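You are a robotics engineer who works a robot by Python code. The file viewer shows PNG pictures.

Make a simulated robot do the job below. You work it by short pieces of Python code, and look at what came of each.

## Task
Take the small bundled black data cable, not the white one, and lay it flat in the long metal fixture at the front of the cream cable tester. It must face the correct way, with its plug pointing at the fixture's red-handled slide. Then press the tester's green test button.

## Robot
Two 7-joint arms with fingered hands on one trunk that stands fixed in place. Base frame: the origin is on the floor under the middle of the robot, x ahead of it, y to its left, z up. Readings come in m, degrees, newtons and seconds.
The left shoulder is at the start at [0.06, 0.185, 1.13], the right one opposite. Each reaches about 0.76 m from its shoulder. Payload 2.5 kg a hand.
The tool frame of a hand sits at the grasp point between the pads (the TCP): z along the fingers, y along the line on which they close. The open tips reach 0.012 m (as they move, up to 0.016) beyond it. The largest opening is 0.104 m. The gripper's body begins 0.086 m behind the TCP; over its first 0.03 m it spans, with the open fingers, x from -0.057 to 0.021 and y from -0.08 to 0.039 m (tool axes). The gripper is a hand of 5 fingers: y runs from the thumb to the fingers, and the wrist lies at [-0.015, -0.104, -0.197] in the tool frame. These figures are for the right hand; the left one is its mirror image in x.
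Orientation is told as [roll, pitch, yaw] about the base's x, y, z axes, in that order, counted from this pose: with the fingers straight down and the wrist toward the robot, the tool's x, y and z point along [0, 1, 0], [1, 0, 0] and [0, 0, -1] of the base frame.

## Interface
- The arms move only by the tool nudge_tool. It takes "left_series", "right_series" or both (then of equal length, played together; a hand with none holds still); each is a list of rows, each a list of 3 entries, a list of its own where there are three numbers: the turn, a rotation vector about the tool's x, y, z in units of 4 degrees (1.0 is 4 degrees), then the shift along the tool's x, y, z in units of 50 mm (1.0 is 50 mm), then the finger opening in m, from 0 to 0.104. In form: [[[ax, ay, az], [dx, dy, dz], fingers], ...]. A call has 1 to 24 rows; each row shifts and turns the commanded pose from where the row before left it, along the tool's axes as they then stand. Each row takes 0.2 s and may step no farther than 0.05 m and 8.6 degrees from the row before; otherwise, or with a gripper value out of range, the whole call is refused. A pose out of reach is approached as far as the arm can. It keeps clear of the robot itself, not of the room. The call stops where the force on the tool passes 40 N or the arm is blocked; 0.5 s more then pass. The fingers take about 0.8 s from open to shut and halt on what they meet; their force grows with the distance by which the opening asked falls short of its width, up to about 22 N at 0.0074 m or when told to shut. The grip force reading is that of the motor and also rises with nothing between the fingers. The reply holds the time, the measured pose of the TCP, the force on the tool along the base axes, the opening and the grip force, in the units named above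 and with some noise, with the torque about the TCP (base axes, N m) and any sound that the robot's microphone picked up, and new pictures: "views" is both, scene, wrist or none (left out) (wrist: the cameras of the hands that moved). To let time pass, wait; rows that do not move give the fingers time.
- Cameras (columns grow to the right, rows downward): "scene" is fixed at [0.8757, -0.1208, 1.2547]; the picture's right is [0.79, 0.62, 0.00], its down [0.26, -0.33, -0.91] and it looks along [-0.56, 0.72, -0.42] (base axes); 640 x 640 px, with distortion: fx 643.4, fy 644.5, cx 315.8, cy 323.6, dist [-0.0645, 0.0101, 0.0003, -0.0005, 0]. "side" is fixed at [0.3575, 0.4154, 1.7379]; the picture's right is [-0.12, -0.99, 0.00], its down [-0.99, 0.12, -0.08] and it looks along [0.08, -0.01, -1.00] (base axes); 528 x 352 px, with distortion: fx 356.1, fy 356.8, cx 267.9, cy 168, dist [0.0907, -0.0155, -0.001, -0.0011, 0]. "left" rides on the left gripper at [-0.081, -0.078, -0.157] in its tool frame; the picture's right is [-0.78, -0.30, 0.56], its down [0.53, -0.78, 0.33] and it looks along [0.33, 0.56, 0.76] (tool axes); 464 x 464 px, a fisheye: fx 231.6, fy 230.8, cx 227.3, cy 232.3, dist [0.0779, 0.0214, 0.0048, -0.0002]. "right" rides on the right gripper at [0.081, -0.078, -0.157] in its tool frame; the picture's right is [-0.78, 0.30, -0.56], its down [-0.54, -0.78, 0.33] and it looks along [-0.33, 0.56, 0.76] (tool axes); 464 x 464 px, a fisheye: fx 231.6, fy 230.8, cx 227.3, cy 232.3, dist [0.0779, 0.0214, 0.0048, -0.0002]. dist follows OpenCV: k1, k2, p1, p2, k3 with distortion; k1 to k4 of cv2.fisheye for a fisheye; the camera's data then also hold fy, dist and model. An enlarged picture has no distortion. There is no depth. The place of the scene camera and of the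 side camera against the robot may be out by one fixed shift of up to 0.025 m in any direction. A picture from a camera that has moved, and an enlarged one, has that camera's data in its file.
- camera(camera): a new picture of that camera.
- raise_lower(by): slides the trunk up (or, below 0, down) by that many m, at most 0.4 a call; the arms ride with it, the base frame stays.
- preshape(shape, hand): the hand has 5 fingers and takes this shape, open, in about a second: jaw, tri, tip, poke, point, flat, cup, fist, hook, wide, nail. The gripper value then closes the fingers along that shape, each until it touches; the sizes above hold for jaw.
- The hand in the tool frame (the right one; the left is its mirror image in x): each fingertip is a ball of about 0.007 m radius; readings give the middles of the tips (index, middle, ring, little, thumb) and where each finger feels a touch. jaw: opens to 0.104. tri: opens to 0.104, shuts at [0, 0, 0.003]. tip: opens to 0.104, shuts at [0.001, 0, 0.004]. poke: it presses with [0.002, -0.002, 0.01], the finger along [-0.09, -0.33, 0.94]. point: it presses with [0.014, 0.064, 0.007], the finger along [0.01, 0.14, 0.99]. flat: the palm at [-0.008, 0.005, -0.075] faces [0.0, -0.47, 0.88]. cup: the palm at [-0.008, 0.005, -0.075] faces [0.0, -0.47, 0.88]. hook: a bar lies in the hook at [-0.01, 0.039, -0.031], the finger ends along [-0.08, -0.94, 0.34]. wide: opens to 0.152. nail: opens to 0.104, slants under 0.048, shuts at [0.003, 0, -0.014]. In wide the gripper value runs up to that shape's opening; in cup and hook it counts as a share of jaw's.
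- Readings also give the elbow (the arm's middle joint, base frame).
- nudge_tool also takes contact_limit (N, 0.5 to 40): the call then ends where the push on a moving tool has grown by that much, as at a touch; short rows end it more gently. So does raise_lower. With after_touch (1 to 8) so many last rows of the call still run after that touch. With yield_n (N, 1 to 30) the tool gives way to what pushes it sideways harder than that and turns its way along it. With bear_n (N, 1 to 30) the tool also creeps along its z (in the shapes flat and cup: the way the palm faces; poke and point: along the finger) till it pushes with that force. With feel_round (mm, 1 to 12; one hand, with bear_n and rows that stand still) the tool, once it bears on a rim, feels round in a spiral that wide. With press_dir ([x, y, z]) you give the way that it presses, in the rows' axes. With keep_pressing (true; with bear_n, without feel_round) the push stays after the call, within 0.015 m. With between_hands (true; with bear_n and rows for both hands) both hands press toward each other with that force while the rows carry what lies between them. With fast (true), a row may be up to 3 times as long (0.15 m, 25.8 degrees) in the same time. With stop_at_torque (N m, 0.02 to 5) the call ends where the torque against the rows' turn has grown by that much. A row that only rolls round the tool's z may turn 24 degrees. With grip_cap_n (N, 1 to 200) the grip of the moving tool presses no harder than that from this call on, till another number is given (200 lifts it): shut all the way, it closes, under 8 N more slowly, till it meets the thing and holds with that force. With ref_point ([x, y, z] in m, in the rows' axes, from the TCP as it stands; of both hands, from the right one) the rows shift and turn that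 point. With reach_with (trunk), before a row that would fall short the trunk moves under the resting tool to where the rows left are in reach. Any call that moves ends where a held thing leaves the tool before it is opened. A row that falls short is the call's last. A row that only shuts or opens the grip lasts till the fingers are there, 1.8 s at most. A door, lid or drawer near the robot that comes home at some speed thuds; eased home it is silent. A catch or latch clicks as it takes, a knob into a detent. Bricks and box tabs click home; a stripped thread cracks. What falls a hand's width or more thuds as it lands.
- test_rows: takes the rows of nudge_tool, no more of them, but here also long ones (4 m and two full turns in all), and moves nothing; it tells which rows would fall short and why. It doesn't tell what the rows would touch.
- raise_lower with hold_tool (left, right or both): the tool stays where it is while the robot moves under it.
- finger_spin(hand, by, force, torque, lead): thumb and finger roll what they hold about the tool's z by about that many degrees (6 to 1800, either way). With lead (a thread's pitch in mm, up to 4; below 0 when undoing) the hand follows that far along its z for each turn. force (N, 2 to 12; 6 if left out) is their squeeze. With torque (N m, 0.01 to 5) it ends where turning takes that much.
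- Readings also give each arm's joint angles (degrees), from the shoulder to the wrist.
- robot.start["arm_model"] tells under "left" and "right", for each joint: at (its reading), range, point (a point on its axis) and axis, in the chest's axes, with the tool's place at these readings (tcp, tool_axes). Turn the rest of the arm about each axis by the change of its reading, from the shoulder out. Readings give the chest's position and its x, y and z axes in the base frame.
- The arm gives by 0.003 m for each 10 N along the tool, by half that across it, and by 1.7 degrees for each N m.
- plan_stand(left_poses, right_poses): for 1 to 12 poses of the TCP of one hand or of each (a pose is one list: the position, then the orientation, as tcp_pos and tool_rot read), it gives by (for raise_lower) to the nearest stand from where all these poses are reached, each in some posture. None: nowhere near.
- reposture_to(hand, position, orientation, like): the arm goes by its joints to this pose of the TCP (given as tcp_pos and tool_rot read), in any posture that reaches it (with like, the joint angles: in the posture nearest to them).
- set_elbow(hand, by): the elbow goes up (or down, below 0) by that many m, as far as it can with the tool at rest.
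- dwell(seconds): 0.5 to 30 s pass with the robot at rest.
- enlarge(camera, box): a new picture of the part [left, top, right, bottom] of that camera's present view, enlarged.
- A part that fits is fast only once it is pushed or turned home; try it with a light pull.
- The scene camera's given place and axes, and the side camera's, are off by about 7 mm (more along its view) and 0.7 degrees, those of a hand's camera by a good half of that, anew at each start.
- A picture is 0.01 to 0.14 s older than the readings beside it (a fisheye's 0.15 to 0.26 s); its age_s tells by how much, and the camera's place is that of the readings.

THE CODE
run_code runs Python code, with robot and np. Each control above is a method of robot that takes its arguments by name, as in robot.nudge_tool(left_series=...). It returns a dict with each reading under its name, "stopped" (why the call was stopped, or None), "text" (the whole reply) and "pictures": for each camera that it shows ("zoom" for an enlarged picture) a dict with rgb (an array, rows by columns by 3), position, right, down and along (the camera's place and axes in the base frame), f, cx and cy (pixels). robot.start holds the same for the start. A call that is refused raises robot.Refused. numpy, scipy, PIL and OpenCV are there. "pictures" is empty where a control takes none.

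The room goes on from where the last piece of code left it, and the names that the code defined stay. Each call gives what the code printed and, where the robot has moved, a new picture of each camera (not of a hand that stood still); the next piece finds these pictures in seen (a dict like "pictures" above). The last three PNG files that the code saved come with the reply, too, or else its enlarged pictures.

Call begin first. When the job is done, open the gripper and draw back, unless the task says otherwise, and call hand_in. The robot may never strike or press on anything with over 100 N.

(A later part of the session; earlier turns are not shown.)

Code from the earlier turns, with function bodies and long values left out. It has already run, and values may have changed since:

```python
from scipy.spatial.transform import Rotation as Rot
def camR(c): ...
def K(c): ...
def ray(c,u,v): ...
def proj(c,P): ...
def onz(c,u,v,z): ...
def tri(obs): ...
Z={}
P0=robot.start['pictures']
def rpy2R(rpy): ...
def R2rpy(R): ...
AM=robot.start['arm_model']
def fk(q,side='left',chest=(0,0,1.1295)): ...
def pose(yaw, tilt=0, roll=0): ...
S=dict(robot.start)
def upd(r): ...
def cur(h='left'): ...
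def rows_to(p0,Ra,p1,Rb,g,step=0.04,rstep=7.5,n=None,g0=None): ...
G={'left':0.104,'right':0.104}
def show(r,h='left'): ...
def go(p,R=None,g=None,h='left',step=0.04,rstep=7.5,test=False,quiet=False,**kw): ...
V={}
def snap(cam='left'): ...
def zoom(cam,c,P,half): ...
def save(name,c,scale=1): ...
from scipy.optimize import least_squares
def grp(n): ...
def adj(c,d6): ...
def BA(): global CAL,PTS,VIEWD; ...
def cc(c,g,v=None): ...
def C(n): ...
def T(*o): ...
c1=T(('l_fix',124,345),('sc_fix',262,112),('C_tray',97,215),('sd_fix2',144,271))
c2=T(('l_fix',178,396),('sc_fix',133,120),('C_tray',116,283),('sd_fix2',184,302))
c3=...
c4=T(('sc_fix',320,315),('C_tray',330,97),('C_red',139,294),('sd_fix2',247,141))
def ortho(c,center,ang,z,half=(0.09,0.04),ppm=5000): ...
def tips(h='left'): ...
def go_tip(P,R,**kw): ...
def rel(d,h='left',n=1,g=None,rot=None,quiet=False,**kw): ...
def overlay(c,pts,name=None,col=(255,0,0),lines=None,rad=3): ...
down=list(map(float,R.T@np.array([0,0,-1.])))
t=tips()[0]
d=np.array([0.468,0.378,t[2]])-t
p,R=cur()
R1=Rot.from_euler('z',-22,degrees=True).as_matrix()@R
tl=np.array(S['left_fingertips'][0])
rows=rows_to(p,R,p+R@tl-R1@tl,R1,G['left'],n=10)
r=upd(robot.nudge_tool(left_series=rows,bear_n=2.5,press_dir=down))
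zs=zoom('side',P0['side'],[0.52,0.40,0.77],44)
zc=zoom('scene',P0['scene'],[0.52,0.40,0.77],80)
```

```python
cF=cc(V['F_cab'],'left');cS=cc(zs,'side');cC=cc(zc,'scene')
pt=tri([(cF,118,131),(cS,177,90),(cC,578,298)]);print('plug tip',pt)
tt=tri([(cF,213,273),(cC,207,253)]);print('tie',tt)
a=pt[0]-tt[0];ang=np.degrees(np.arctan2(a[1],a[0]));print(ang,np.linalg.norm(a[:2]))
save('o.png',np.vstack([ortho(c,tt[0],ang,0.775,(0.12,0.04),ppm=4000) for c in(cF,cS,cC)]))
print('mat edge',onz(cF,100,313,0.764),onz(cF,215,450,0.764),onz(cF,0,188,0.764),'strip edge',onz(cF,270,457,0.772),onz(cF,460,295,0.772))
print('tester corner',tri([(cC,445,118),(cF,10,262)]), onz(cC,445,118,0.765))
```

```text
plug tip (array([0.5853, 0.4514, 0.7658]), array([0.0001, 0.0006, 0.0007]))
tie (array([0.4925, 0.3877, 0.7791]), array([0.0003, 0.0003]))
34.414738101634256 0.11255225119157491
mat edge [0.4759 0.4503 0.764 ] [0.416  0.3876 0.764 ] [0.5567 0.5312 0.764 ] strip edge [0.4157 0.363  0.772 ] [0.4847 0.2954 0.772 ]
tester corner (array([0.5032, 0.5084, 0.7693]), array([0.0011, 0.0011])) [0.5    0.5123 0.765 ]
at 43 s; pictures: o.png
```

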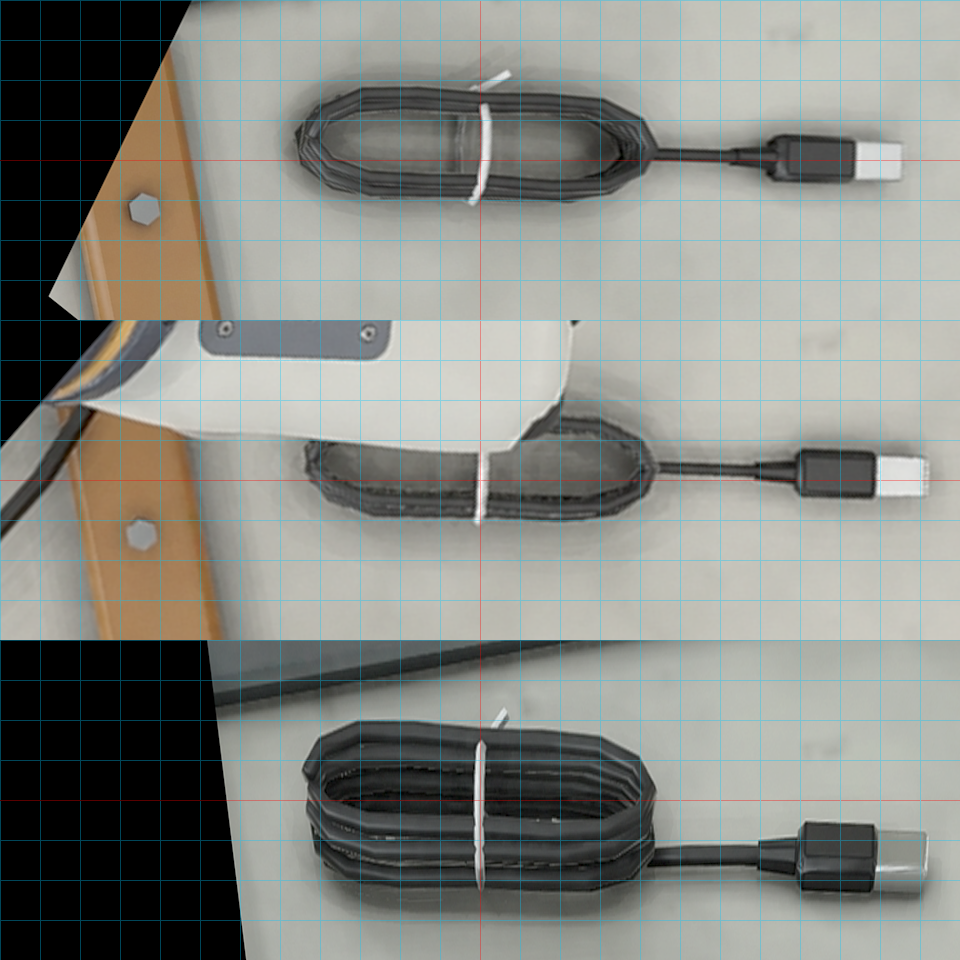

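```python
ax=np.array([np.cos(np.radians(32.5)),np.sin(np.radians(32.5)),0]);nn=np.array([-ax[1],ax[0],0])
Cc=np.array([0.490,0.391,0])
Pp=Cc+0.026*ax+0.030*nn
Rq=pose(38,15,10)
go_tip(Pp+[-0.01,-0.02,0.86],Rq,test=True)
go_tip(Pp+[-0.01,-0.02,0.86],Rq)
go_tip(Pp+[0,0,0.80],Rq,step=0.015,contact_limit=4);print(tips()[0],Pp)
robot.dwell(seconds=0.5)
zs=zoom('side',P0['side'],[0.49,0.45,0.80],50)
zc=zoom('scene',P0['scene'],[0.50,0.43,0.80],90)
```

```text
every row is in reach
left fingertips at the last pose, as now bent (base frame): [[0.487, 0.412, 0.859], [0.473, 0.403, 0.907], [0.459, 0.41, 0.916], [0.45, 0.417, 0.925], [0.484, 0.393, 0.899]]
stopped None | pos [0.4859 0.4116 0.862 ] rot [10.0, -15.0, 37.9] F [-0.3, 0.3, -0.5] w 0.0 gf 0.1 
   q [60.8, 71.7, -62.2, 109.3, 29.1, -86.1, 71.4] elbow [0.1541, 0.4351, 1.014] chest 1.0567 t 44.6
stopped None | pos [0.494  0.4319 0.8011] rot [10.0, -15.0, 37.9] F [-0.7, 0.6, -0.5] w 0.0 gf 0.0 
   q [56.6, 70.6, -68.0, 101.5, 24.2, -75.6, 76.2] elbow [0.15, 0.4327, 1.0036] chest 1.0557 t 47.6
[0.4957 0.4312 0.7983] [0.4958 0.4303 0.    ]
at 48 s; pictures: scene, left, side, 111_zoom.png, 112_zoom.png
```

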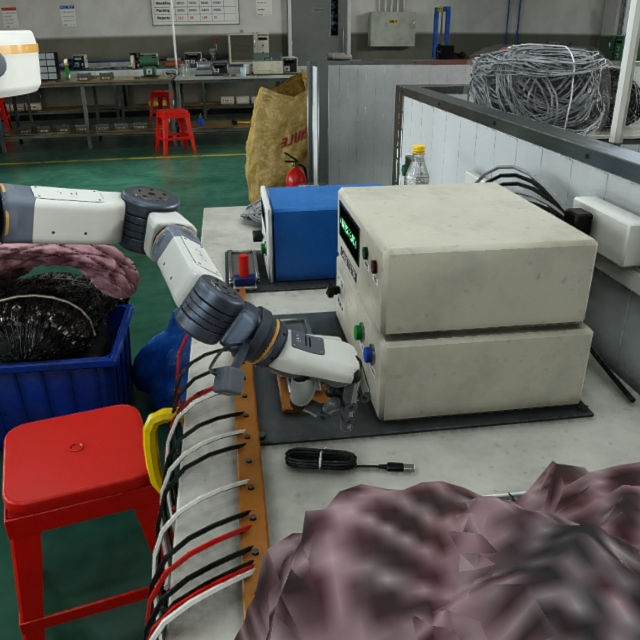

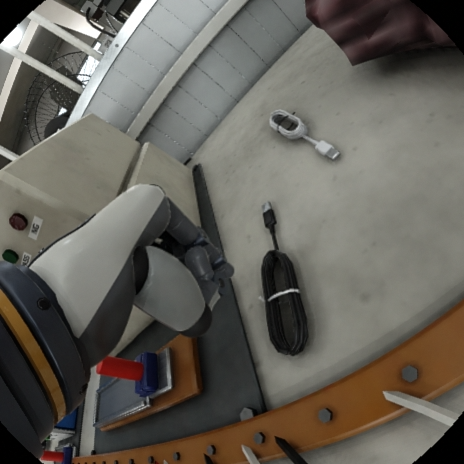

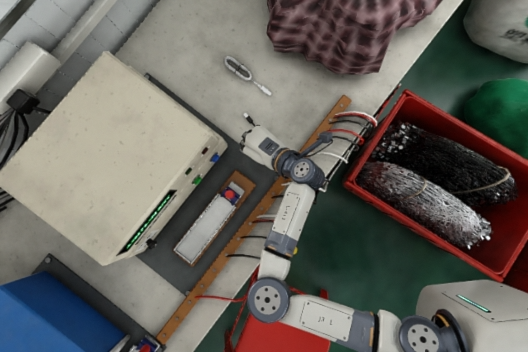

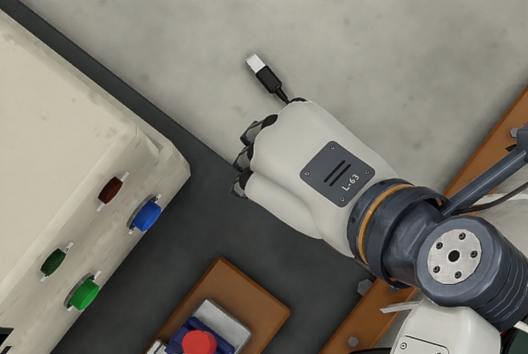

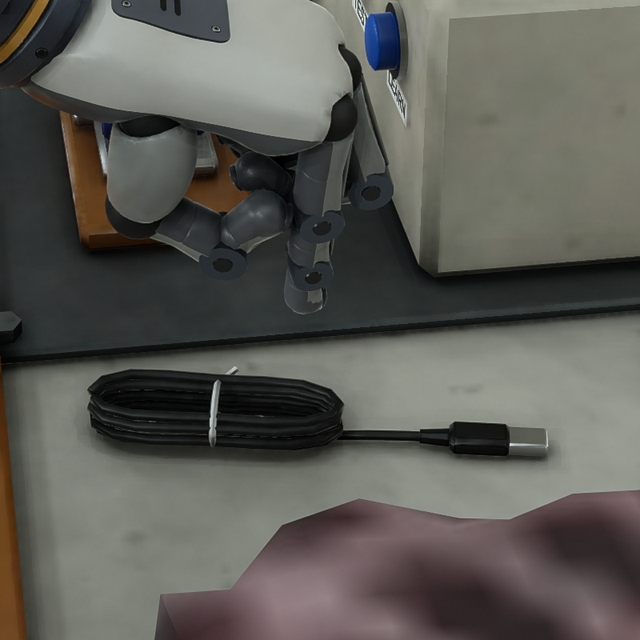

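```python
r=rel([0,0,0.7725-tips()[0][2]],n=8,contact_limit=3.0);print(tips()[0])
if not r['stopped']:
    dd=np.array([np.cos(np.radians(-72)),np.sin(np.radians(-72)),0])
    r=rel(dd*0.03,n=10,contact_limit=4.0);print(tips()[0])
zc=zoom('scene',P0['scene'],[0.52,0.40,0.78],90)
```

```text
stopped None | pos [0.4951 0.4314 0.7747] rot [10.0, -14.9, 37.8] F [0.7, -0.1, -0.2] w 0.0 gf 0.0 
   q [53.6, 69.1, -69.1, 99.3, 21.2, -73.1, 79.1] elbow [0.1536, 0.4302, 0.9912] chest 1.0557 t 50.2
[0.4968 0.4307 0.7719]
stopped None | pos [0.5025 0.4038 0.7757] rot [10.1, -15.0, 37.9] F [-1.0, 0.0, 0.5] w 0.0 gf 0.1 
   q [54.3, 64.7, -68.8, 99.8, 19.8, -77.9, 79.9] elbow [0.1701, 0.4212, 0.9829] chest 1.0557 t 52.5
[0.5042 0.4031 0.7729]
at 53 s; pictures: scene, left, side, 116_zoom.png
```

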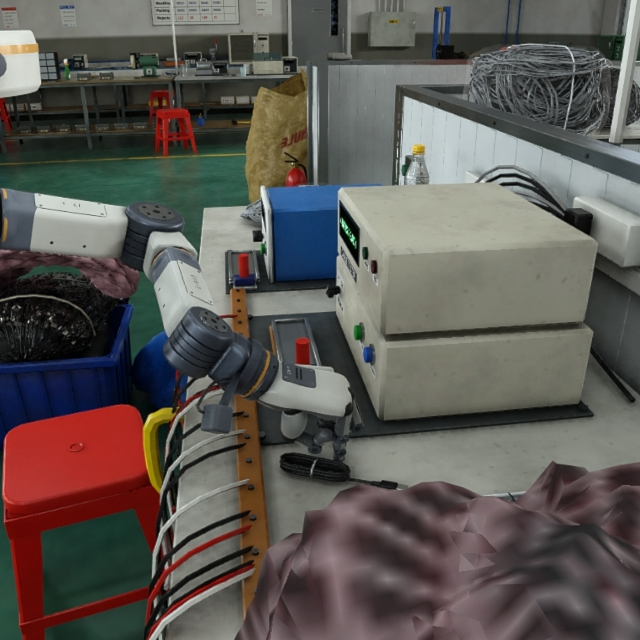

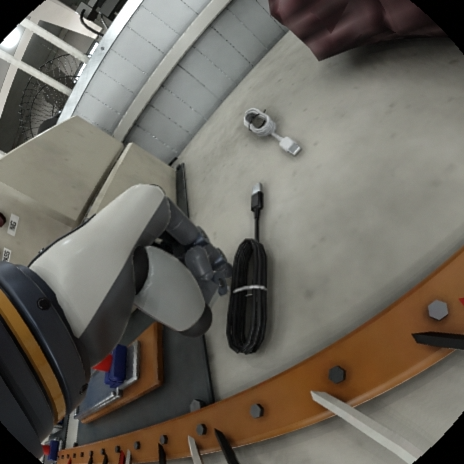

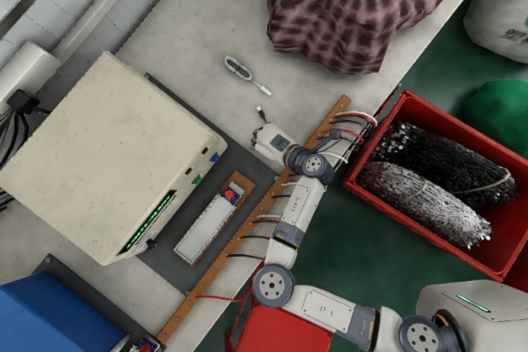

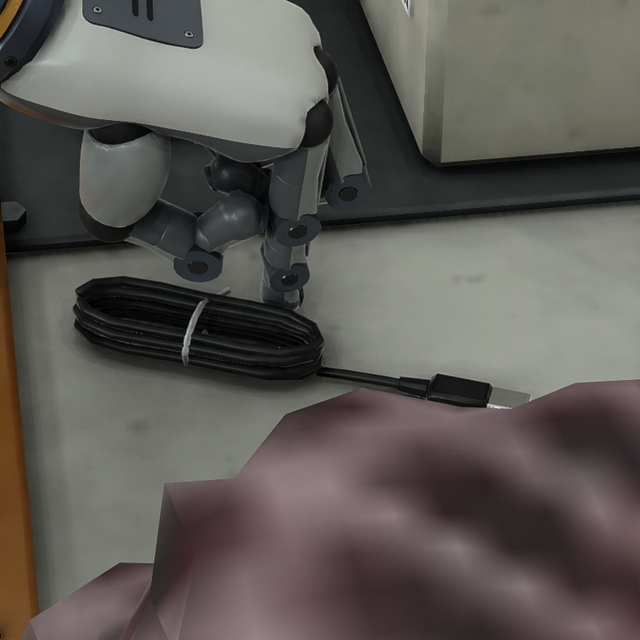

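```python
cl=cc(seen['left'],'left')
pt=onz(cl,258,183,0.766);ne=onz(cl,245,349,0.772);print(pt,ne,np.degrees(np.arctan2(*(pt-ne)[[1,0]])),'white',onz(cl,297,151,0.766))
dd=np.array([np.cos(np.radians(-95)),np.sin(np.radians(-95)),0])
r=rel(dd*0.012,n=5,contact_limit=4.0);print(tips()[0])
robot.dwell(seconds=0.5)
zs=zoom('side',P0['side'],[0.58,0.39,0.77],44)
```

```text
[0.6035 0.4135 0.766 ] [0.458  0.3577 0.772 ] 20.969745302104098 white [0.6312 0.3718 0.766 ]
stopped None | pos [0.5026 0.391  0.7751] rot [10.1, -15.0, 37.9] F [-1.3, -0.5, 0.3] w 0.0 gf 0.2 
   q [54.1, 63.5, -68.9, 101.1, 19.2, -80.1, 80.7] elbow [0.1738, 0.4165, 0.9796] chest 1.0557 t 53.8
[0.5043 0.3903 0.7723]
at 54 s; pictures: scene, left, side, 120_zoom.png
```

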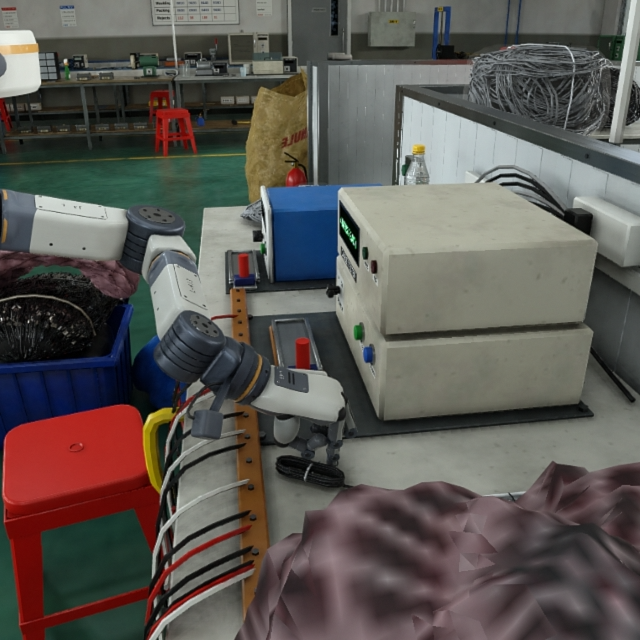

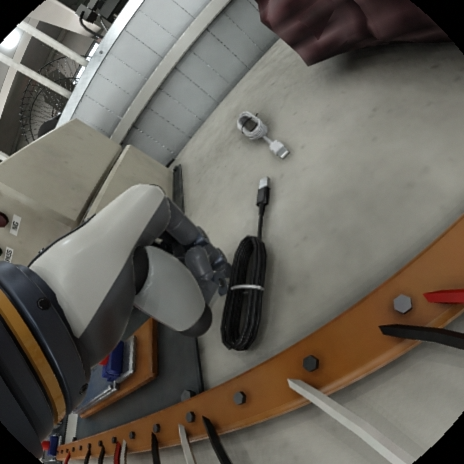

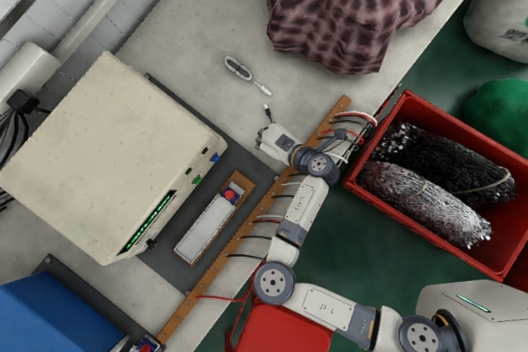

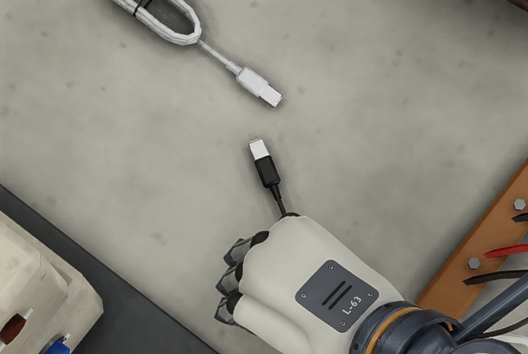

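```python
rel([0,0.006,0],n=2)
rel([0,0,0.04],n=3)
go([0.48,0.36,0.90],pose(50,0))
r=upd(robot.preshape(shape='jaw',hand='left'))
lim=np.array(AM['left']['range'])
def ik(p,R,chest,q0,elbow_z=None):
    def f(q):
        pp,RR,pts=fk(q,'left',(0,0,chest))
        r=list((pp-p)*1000)+list(np.degrees(Rot.from_matrix(RR@R.T).as_rotvec())*3)
        if elbow_z is not None: r.append((pts[3][2]-elbow_z)*100)
        r+=list((q-q0)*0.002)
        return r
    s=least_squares(f,np.clip(q0,lim[:,0]+1,lim[:,1]-1),bounds=(lim[:,0],lim[:,1]))
    return s.x,np.linalg.norm(s.fun[:6]),fk(s.x,'left',(0,0,chest))[2][3]
q0=np.array(S['left_joint angles'],float)
for yaw in (103,90):
  for ch in (0.96,1.056,1.12):
    for ez in (0.95,1.0,1.05,1.1):
        q,e,el=ik(np.array([0.50,0.367,0.772]),pose(yaw),ch,q0,ez);print(yaw,ch,ez,np.round(q),round(e,1),el)
```

```text
stopped None | pos [0.5024 0.3985 0.7754] rot [10.1, -15.0, 37.9] F [0.2, -0.7, 0.5] w 0.0 gf 0.1 
   q [54.0, 64.0, -68.7, 100.4, 19.4, -79.0, 80.2] elbow [0.1735, 0.4196, 0.9824] chest 1.0557 t 55.2
stopped None | pos [0.503  0.3975 0.816 ] rot [10.1, -15.0, 37.9] F [-0.6, -0.2, -1.2] w 0.0 gf 0.0 
   q [60.0, 66.3, -68.6, 103.9, 24.2, -82.9, 76.7] elbow [0.173, 0.4228, 0.9987] chest 1.0555 t 56.1
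stopped None | pos [0.4785 0.3595 0.8995] rot [-0.1, 0.1, 50.1] F [0.2, -0.1, -0.7] w 0.0 gf 0.0 
   q [70.2, 64.1, -56.1, 103.6, 47.6, -101.6, 76.5] elbow [0.1889, 0.4208, 1.0214] chest 1.0555 t 57.2
103 0.96 0.95 [  89.   44.  -85.   71.   57. -115.  122.] 0.1 [0.2673 0.3592 0.9563]
103 0.96 1.0 [ 103.   43. -111.   71.   74. -105.  126.] 0.0 [0.2672 0.3547 1.    ]
103 0.96 1.05 [ 117.   35. -139.   71.   93.  -91.  128.] 0.0 [0.2704 0.3297 1.05  ]
103 0.96 1.1 [ 120.   32. -147.   71.   99.  -87.  128.] 0.3 [0.2719 0.3178 1.0638]
103 1.056 0.95 [  59.   37.  -51.   67.   26. -115.  114.] 0.0 [0.2592 0.3346 0.95  ]
103 1.056 1.0 [  74.   42.  -81.   67.   50. -106.  125.] 0.0 [0.266  0.3515 1.    ]
103 1.056 1.05 [  90.   41. -111.   67.   70.  -95.  131.] 0.0 [0.2763 0.3477 1.05  ]
103 1.056 1.1 [ 105.   33. -141.   67.   92.  -81.  134.] 0.0 [0.2908 0.3196 1.1   ]
103 1.12 0.95 [  44.   22.  -21.   60.   -7. -108.  100.] 0.0 [0.2493 0.2776 0.95  ]
103 1.12 1.0 [  56.   35.  -58.   60.   29. -104.  118.] 0.0 [0.2579 0.3255 1.    ]
103 1.12 1.05 [ 72.  38. -91.  60.  54. -95. 129.] 0.0 [0.2727 0.3372 1.05  ]
103 1.12 1.1 [  88.   34. -125.   60.   78.  -82.  134.] 0.0 [0.2918 0.3234 1.1   ]
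90 0.96 0.95 [  86.   49.  -82.   80.   53. -111.  112.] 0.0 [0.2512 0.3764 0.95  ]
90 0.96 1.0 [ 104.   48. -110.   80.   69. -101.  119.] 0.0 [0.2508 0.3729 1.    ]
90 0.96 1.05 [ 119.   41. -136.   80.   84.  -88.  122.] 0.0 [0.2536 0.3516 1.05  ]
90 0.96 1.1 [ 124.   36. -147.   80.   92.  -82.  122.] 0.2 [0.256  0.3353 1.071 ]
90 1.056 0.95 [  56.   42.  -53.   77.   28. -110.  107.] 0.0 [0.242  0.3551 0.95  ]
90 1.056 1.0 [  73.   47.  -80.   77.   47. -102.  117.] 0.0 [0.2495 0.3701 1.    ]
90 1.056 1.05 [  90.   46. -109.   77.   63.  -92.  124.] 0.0 [0.2602 0.3672 1.05  ]
90 1.056 1.1 [ 105.   39. -137.   77.   80.  -78.  129.] 0.0 [0.2746 0.3441 1.1   ]
90 1.12 0.95 [  41.   30.  -30.   70.    4. -104.   96.] 0.0 [0.2294 0.3104 0.95  ]
90 1.12 1.0 [  54.   41.  -60.   70.   29. -100.  112.] 0.0 [0.2404 0.3474 1.    ]
90 1.12 1.05 [ 70.  44. -90.  70.  49. -91. 122.] 0.0 [0.2562 0.358  1.05  ]
90 1.12 1.1 [  87.   40. -121.   70.   67.  -80.  129.] 0.0 [0.2758 0.3472 1.1   ]
at 58 s; pictures: scene, left, side
```

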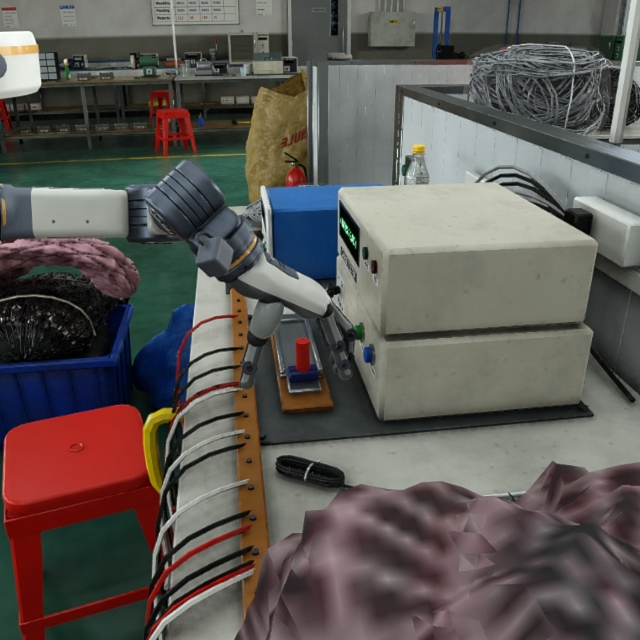

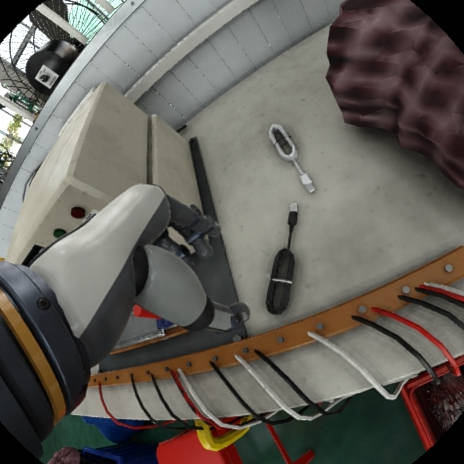

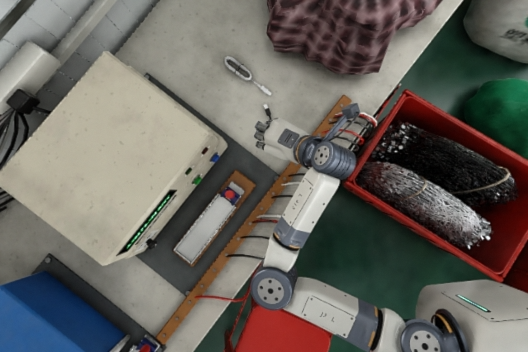

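```python
robot.dwell(seconds=0.5)
V['G']=snap();V['G_cab']=zoom('left',V['G'],[0.53,0.375,0.77],70)
zc=zoom('scene',P0['scene'],[0.51,0.37,0.77],55)
for g in (0.06,0.045,0.027,0.05):
    r=rel([0,0,0],n=3,g=g,quiet=True);print(g,r['left_gripper_width'],r['left_fingertips'])
r=upd(robot.raise_lower(by=0.05,hold_tool='left'));show(r)
r=upd(robot.set_elbow(hand='left',by=0.03));show(r)
```

```text
0.06 0.0602 [[-0.0054, 0.0374, 0.0048], [0.0107, 0.0376, 0.004], [0.0272, 0.038, 0.0001], [0.0441, 0.0407, -0.0118], [0.0, -0.0383, 0.0024]]
0.045 0.0439 [[-0.0062, 0.0289, 0.0036], [0.0109, 0.0301, 0.0044], [0.0271, 0.0313, 0.0014], [0.0437, 0.0323, -0.012], [0.0001, -0.0305, 0.0032]]
0.027 0.0256 [[-0.0056, 0.0198, 0.0047], [0.0112, 0.0211, 0.004], [0.027, 0.0204, 0.002], [0.0427, 0.0232, -0.0121], [0.0001, -0.0211, 0.0026]]
0.05 0.0481 [[-0.0055, 0.0322, 0.004], [0.0105, 0.0321, 0.004], [0.0268, 0.0325, 0.0012], [0.0422, 0.0344, -0.0117], [0.0003, -0.0331, 0.0031]]
stopped None | pos [0.4789 0.361  0.8992] rot [0.0, 0.0, 49.9] F [-0.2, -0.4, 0.1] w 0.0481 gf 0.2 
   q [64.0, 65.3, -59.3, 104.2, 44.4, -94.5, 80.9] elbow [0.182, 0.4238, 1.0569] chest 1.1056 t 65.8
stopped None | pos [0.4791 0.3608 0.8992] rot [-0.1, 0.1, 50.1] F [-0.2, 0.4, -0.3] w 0.0481 gf 0.0 
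   q [77.2, 67.4, -76.8, 104.2, 48.8, -89.8, 85.4] elbow [0.1805, 0.4263, 1.0858] chest 1.1085 t 66.8
at 67 s; pictures: scene, right, left, side, 129_zoom.png, 130_zoom.png
```

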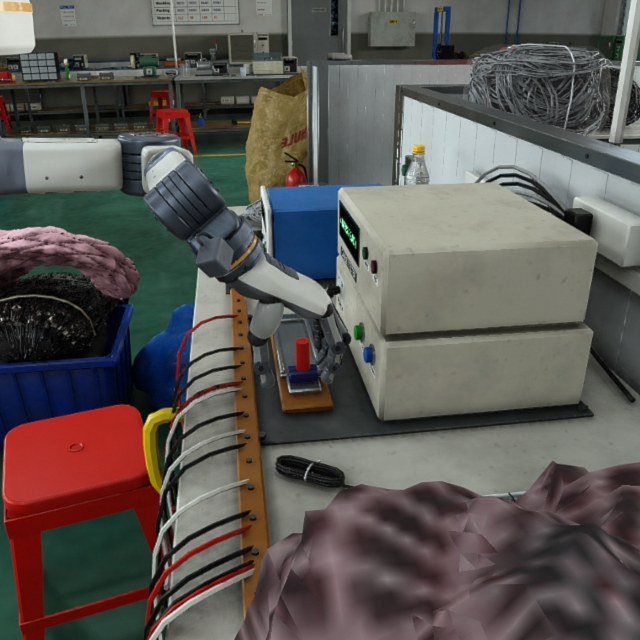

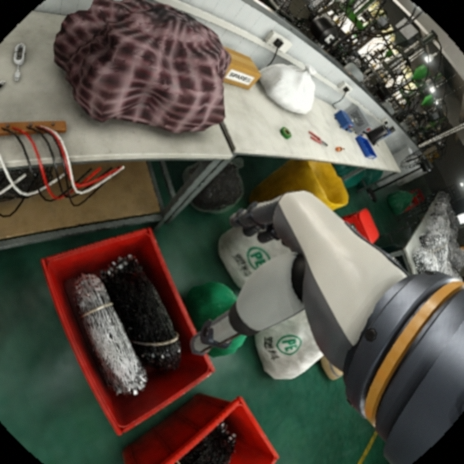

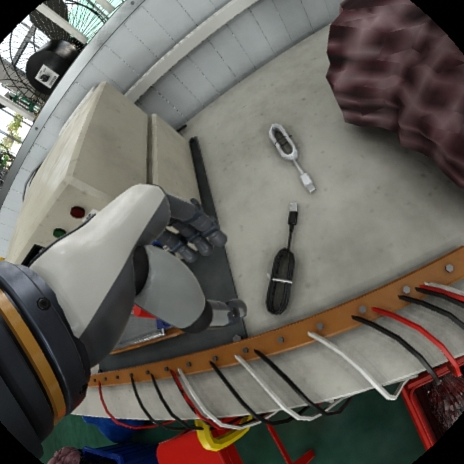

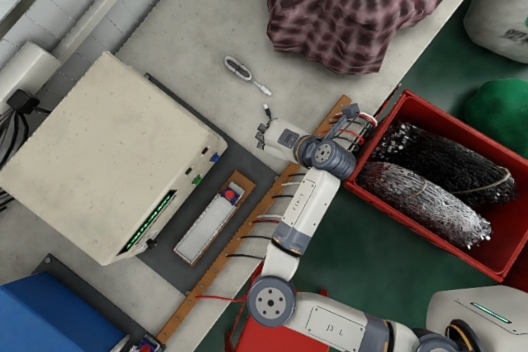

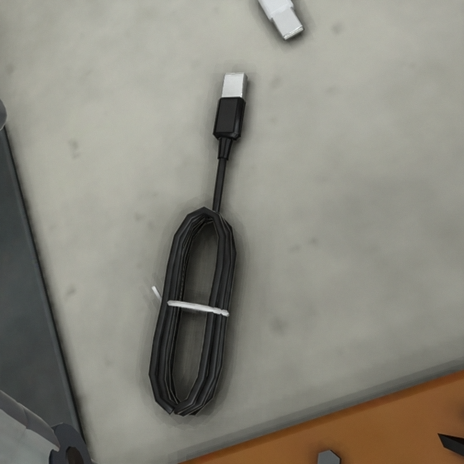

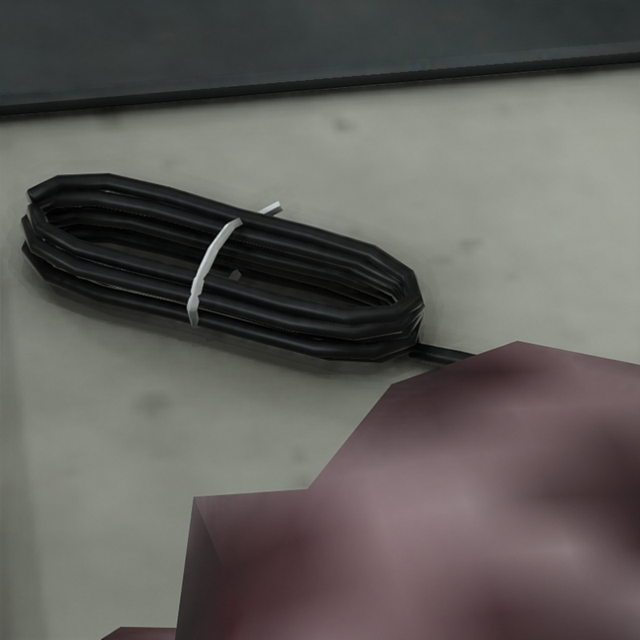

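```python
cG=cc(V['G_cab'],'left');cC=cc(zc,'scene')
pt=onz(cG,235,74,0.766);fe=tri([(cG,205,211),(cC,416,300)]);ne=tri([(cG,175,408),(cC,33,195)]);print(pt,fe,ne)
Cc=(fe[0]+ne[0])/2;a=pt-ne[0];ang=np.degrees(np.arctan2(a[1],a[0]));print(Cc,ang)
save('o.png',np.vstack([ortho(c,Cc,ang,0.775,(0.12,0.03),ppm=4000) for c in(cG,cC)]))
Z['sc_tray']=robot.enlarge(camera='scene',box=[270,340,345,415])['pictures']['zoom']
Tc=(c1[0]+c2[0]+c3[0]+c4[0])/4;a=(c3[0]+c4[0]-c1[0]-c2[0]);Tang=np.degrees(np.arctan2(a[1],a[0]));print(Tc,Tang)
IM={**Z,**V}
save('o2.png',np.vstack([ortho(C(n),Tc,Tang,0.790,(0.13,0.04),ppm=3800) for n in('sd_fix2','C_tray','l_fix','sc_fix')]))
```

```text
[0.6028 0.3904 0.766 ] (array([0.5352, 0.3743, 0.7743]), array([0.001, 0.001])) (array([0.4548, 0.3506, 0.7787]), array([0.0006, 0.0006]))
[0.495  0.3625 0.7765] 15.024526442958134
[0.2905 0.5863 0.7905] -44.73586485898991
at 67 s; pictures: o.png, o2.png
```

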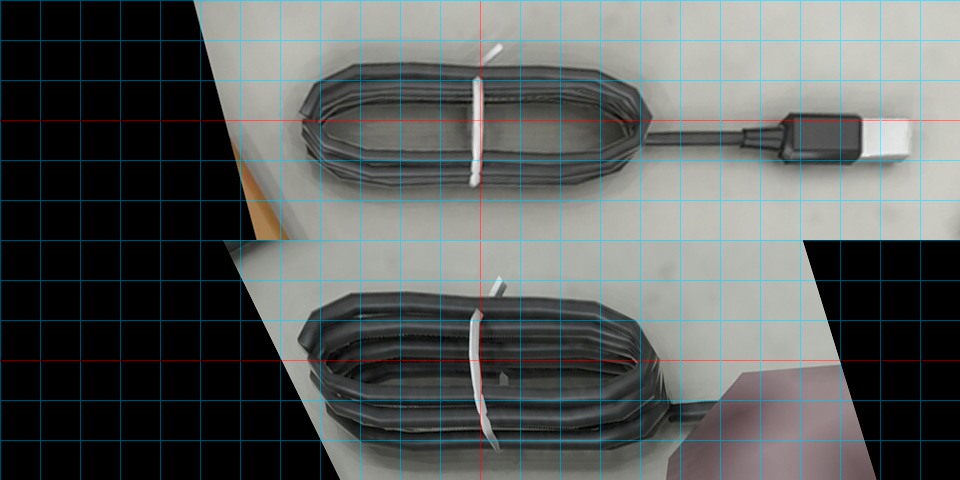

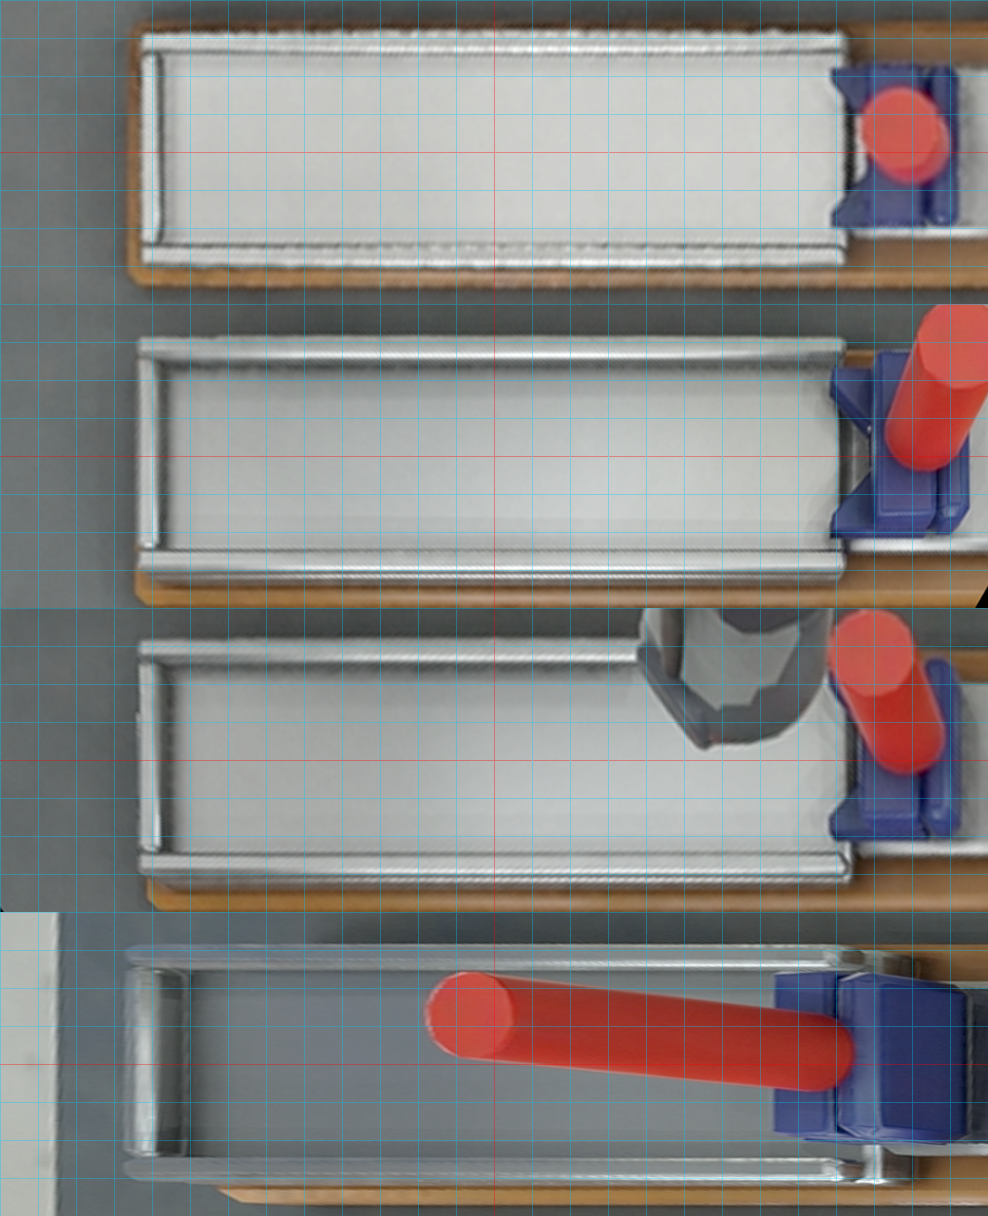

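```python
cang=15.0
ax=np.array([np.cos(np.radians(cang)),np.sin(np.radians(cang)),0]);nn=np.array([-ax[1],ax[0],0])
Cc=np.array([0.4947,0.3628,0])
Pg=Cc+0.010*ax
Rg=pose(cang+90)
go(Pg+[0,0,0.83],Rg,test=True)
go(Pg+[0,0,0.83],Rg)
go(Pg+[0,0,0.80],Rg,step=0.015)
robot.dwell(seconds=0.5)
V['H']=snap();V['H_cab']=zoom('left',V['H'],[0.515,0.37,0.775],90)
zc=zoom('scene',P0['scene'],[0.51,0.37,0.79],55)
p,R=cur();print(p-Pg,tips())
```

```text
every row is in reach
left fingertips at the last pose, as now bent (base frame): [[0.502, 0.398, 0.825], [0.486, 0.394, 0.825], [0.47, 0.39, 0.829], [0.455, 0.388, 0.842], [0.514, 0.334, 0.826]]
stopped None | pos [0.5055 0.3659 0.8282] rot [0.2, 0.0, 105.2] F [-0.4, -1.8, 0.3] w 0.0481 gf 0.0 
   q [73.3, 39.8, -76.9, 63.5, 47.7, -108.6, 123.7] elbow [0.2731, 0.3407, 1.0481] chest 1.1068 t 69.0
stopped None | pos [0.5049 0.367  0.8021] rot [-0.2, -0.2, 105.2] F [-0.4, 0.3, 0.3] w 0.0481 gf 0.1 
   q [70.0, 39.1, -77.1, 62.3, 46.3, -105.2, 125.3] elbow [0.2671, 0.3418, 1.0333] chest 1.1069 t 69.8
[0.0005 0.0016 0.8021] [[0.5018 0.3995 0.7982]
 [0.4864 0.3952 0.7982]
 [0.4705 0.3913 0.8009]
 [0.4551 0.3891 0.8138]
 [0.5133 0.335  0.7989]]
at 70 s; pictures: scene, left, side, 144_zoom.png, 145_zoom.png
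```

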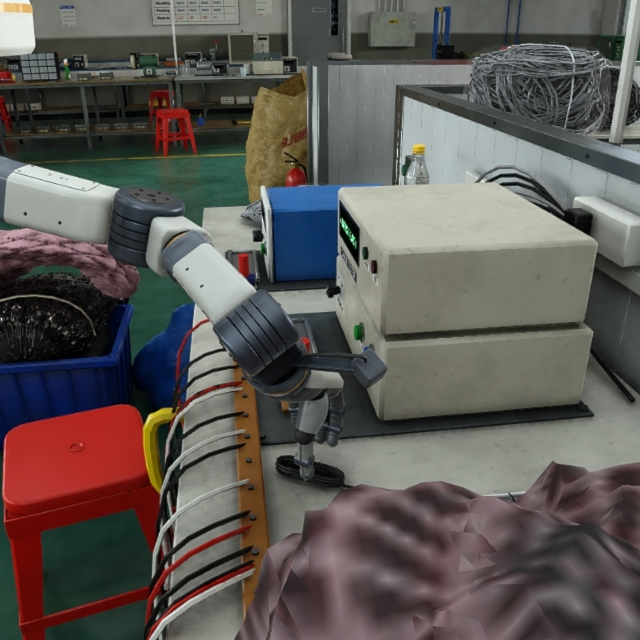

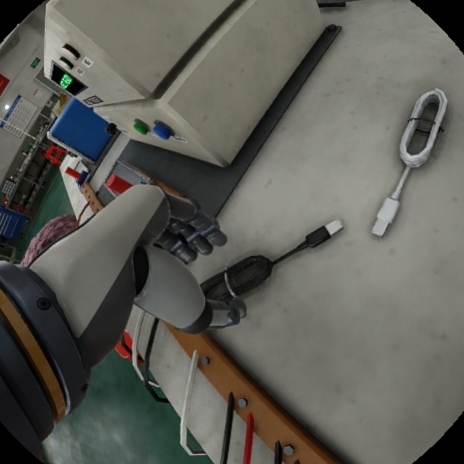

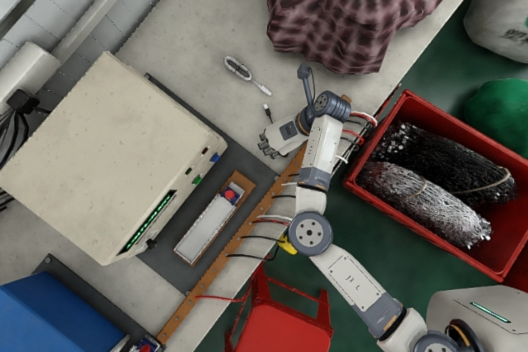

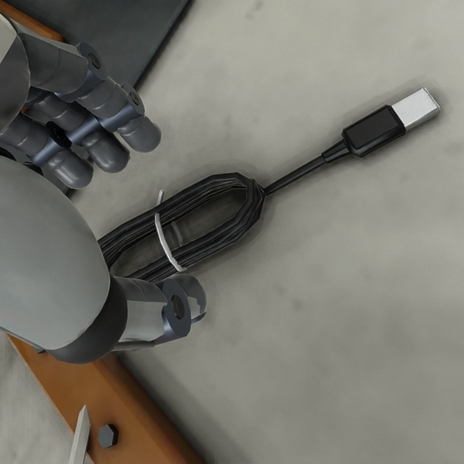

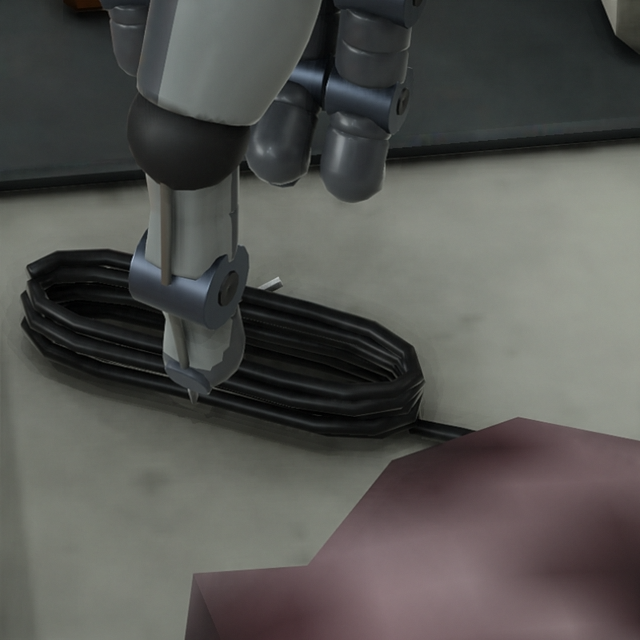

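```python
p,R=cur()
r=rel(Pg+[0,0,0.7755]-p,n=8,contact_limit=4.0);print(tips())
if not r['stopped']:
    r=rel([0,0,0],n=2,g=0.036)
    r=rel([0,0,0],n=4,g=0.0,grip_cap_n=8);print(r['text'])
robot.dwell(seconds=0.5)
V['I']=snap();V['I_cab']=zoom('left',V['I'],[0.515,0.37,0.775],90)
zc=zoom('scene',P0['scene'],[0.51,0.37,0.79],55)
```

```text
stopped None | pos [0.505  0.3629 0.7747] rot [-0.2, -0.2, 105.1] F [-0.2, -0.1, 0.4] w 0.0481 gf 0.1 
   q [68.8, 37.5, -80.2, 59.4, 47.4, -101.3, 126.9] elbow [0.272, 0.3355, 1.0261] chest 1.105 t 72.4
[[0.5019 0.3954 0.7708]
 [0.4865 0.3912 0.7708]
 [0.4707 0.3873 0.7735]
 [0.4553 0.3851 0.7864]
 [0.5133 0.3309 0.7715]]
stopped None | pos [0.5049 0.3631 0.7748] rot [-0.2, -0.2, 105.2] F [-1.0, 0.3, -0.2] w 0.0336 gf 0.2 
   q [68.9, 37.5, -80.2, 59.4, 47.5, -101.3, 126.9] elbow [0.272, 0.3355, 1.0261] chest 1.105 t 73.4
stopped None | pos [0.5049 0.3631 0.7747] rot [-0.2, -0.2, 105.2] F [-0.6, -0.6, -0.2] w 0.0268 gf 8.4 
   q [68.8, 37.5, -80.2, 59.4, 47.5, -101.3, 126.9] elbow [0.272, 0.3355, 1.0261] chest 1.105 t 74.9
clock: 74.9
left_tcp_pos: [0.5049, 0.3631, 0.7747]
left_tool_rot: [-0.2, -0.2, 105.2]
left_force: [-0.6, -0.6, -0.2]
left_mean force: [0.0, -0.23, 0.03]
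left_ft_torque: [-0.02, -0.03, 0.01]
left_gripper_width: 0.0268
left_grasp_force: 8.4
left_shape: jaw
left_fingertips: [[-0.006, 0.0215, 0.0039], [0.0107, 0.0199, 0.0035], [0.0288, 0.0185, -0.0007], [0.0433, 0.0174, -0.0116], [-0.0017, -0.0229, 0.0029]]
left_touch: [[-0.0059, 0.0159, 0.0046], [0.0105, 0.0132, 0.0044], [0.0274, 0.0129, 0.0003], -, [-0.0004, -0.0166, 0.0026]]
left_joint angles: [68.8, 37.5, -80.2, 59.4, 47.5, -101.3, 126.9]
left_elbow: [0.272, 0.3355, 1.0261]
right_tcp_pos: [0.3317, -0.1972, 1.0806]
right_tool_rot: [0.1, -0.1, 0.0]
right_force: [0.0, -0.7, -0.4]
right_mean force: [-0.08, 0.04, 0.0]
right_ft_torque: [-0.01, 0.02, -0.02]
right_gripper_width: 0.1036
right_grasp_force: 0.0
right_shape: jaw
right_fingertips: [[0.0059, 0.0576, 0.0027], [-0.0117, 0.0591, 0.0037], [-0.0279, 0.0591, 0.0001], [-0.0432, 0.0565, -0.0189], [0.0004, -0.0596, 0.0021]]
right_joint angles: [119.2, 70.9, -71.4, 134.7, -83.9, 99.7, -116.1]
right_elbow: [0.1491, -0.4313, 1.1623]
left joints allow a turn about the tool's z of: [110.0, -20.0]
trunk travel left (down, up): [-0.502, 0.438]
chest position: [0.0002, -0.0004, 1.105]
chest axes: [[1.0, 0.0, 0.0], [0.0, 1.0, 0.0], [0.0, 0.0, 1.0]]
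at 75 s; pictures: scene, left, side, 152_zoom.png, 153_zoom.png
```

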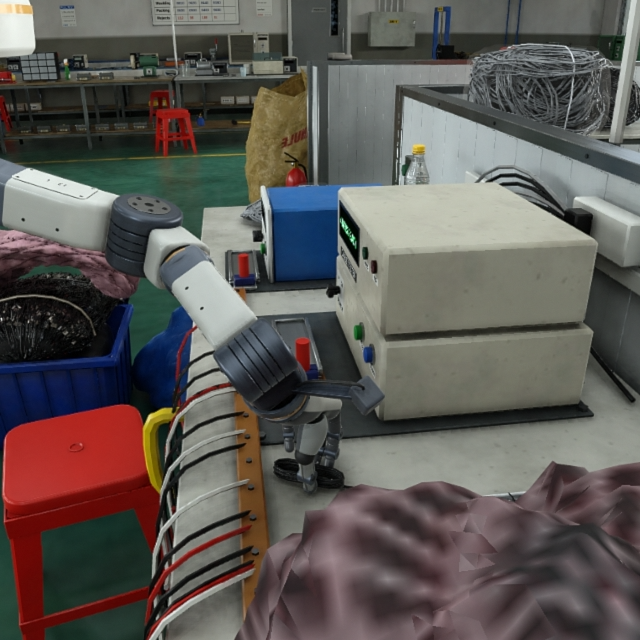

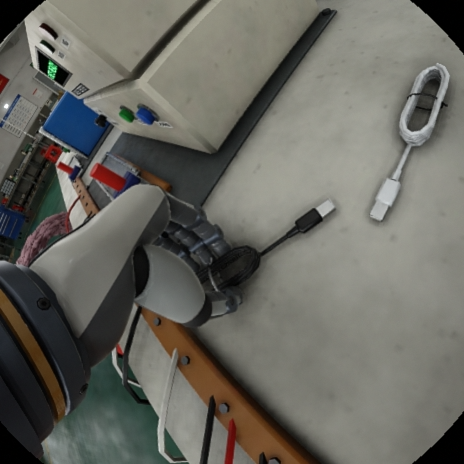

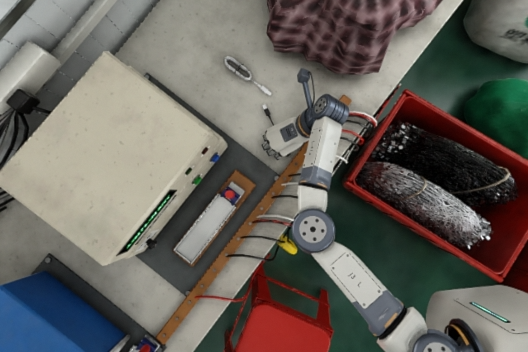

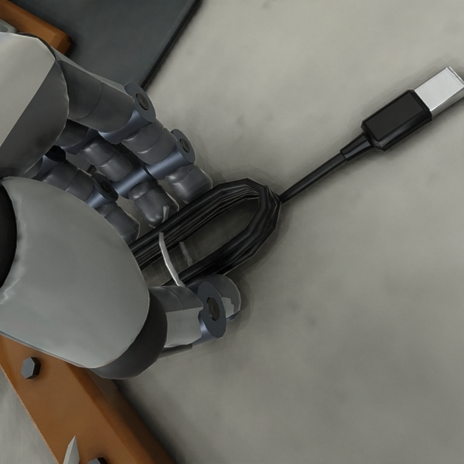

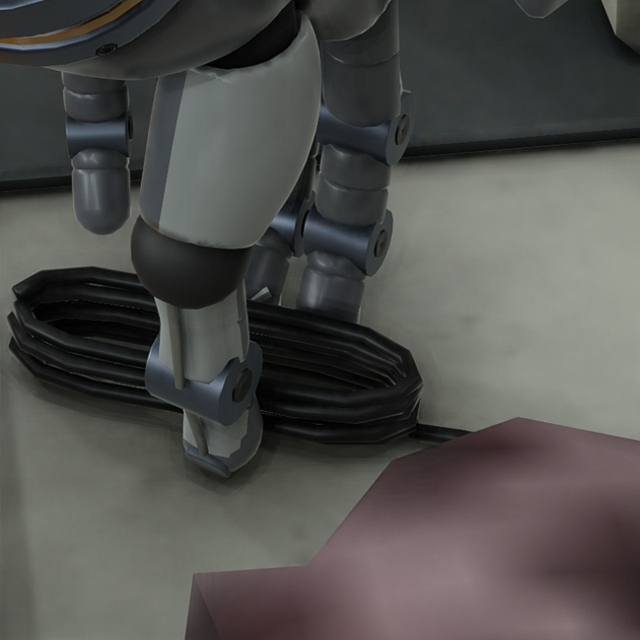

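```python
pG,RG=cur()
cI=cc(V['I_cab'],'left')
r=rel([0,0,0.024],n=4);print(r['left_touch'])
r=rel([0,0,0.03],n=3);print(r['left_touch'])
robot.dwell(seconds=0.7)
p,R=cur()
V['J']=snap();V['J_cab']=zoom('left',V['J'],p+[0.025,0.01,0],90)
zc=zoom('scene',P0['scene'],p+[0.02,0.01,0],75)
zs=zoom('side',P0['side'],p+[0.03,0.01,0],44)
```

```text
stopped None | pos [0.5039 0.3628 0.7985] rot [-0.2, -0.2, 105.1] F [0.5, 0.8, -0.5] w 0.0264 gf 8.6 
   q [70.9, 39.0, -79.1, 62.5, 47.8, -104.7, 126.3] elbow [0.2686, 0.3415, 1.0367] chest 1.105 t 76.6
[[-0.0065, 0.0145, 0.0045], [0.0109, 0.0146, 0.0044], [0.027, 0.014, 0.0003], None, [-0.0006, -0.0176, 0.0028]]
stopped None | pos [0.5038 0.3631 0.8282] rot [-0.2, -0.2, 105.2] F [0.0, -0.6, 0.7] w 0.0264 gf 8.1 
   q [73.6, 40.4, -77.8, 65.3, 48.2, -108.8, 125.1] elbow [0.2729, 0.346, 1.0478] chest 1.105 t 77.6
[[-0.0053, 0.016, 0.0032], [0.0106, 0.0163, 0.0035], [0.027, 0.0141, -0.0004], None, [0.0001, -0.0169, 0.0026]]
at 78 s; pictures: scene, left, side, 159_zoom.png, 160_zoom.png, 161_zoom.png
```

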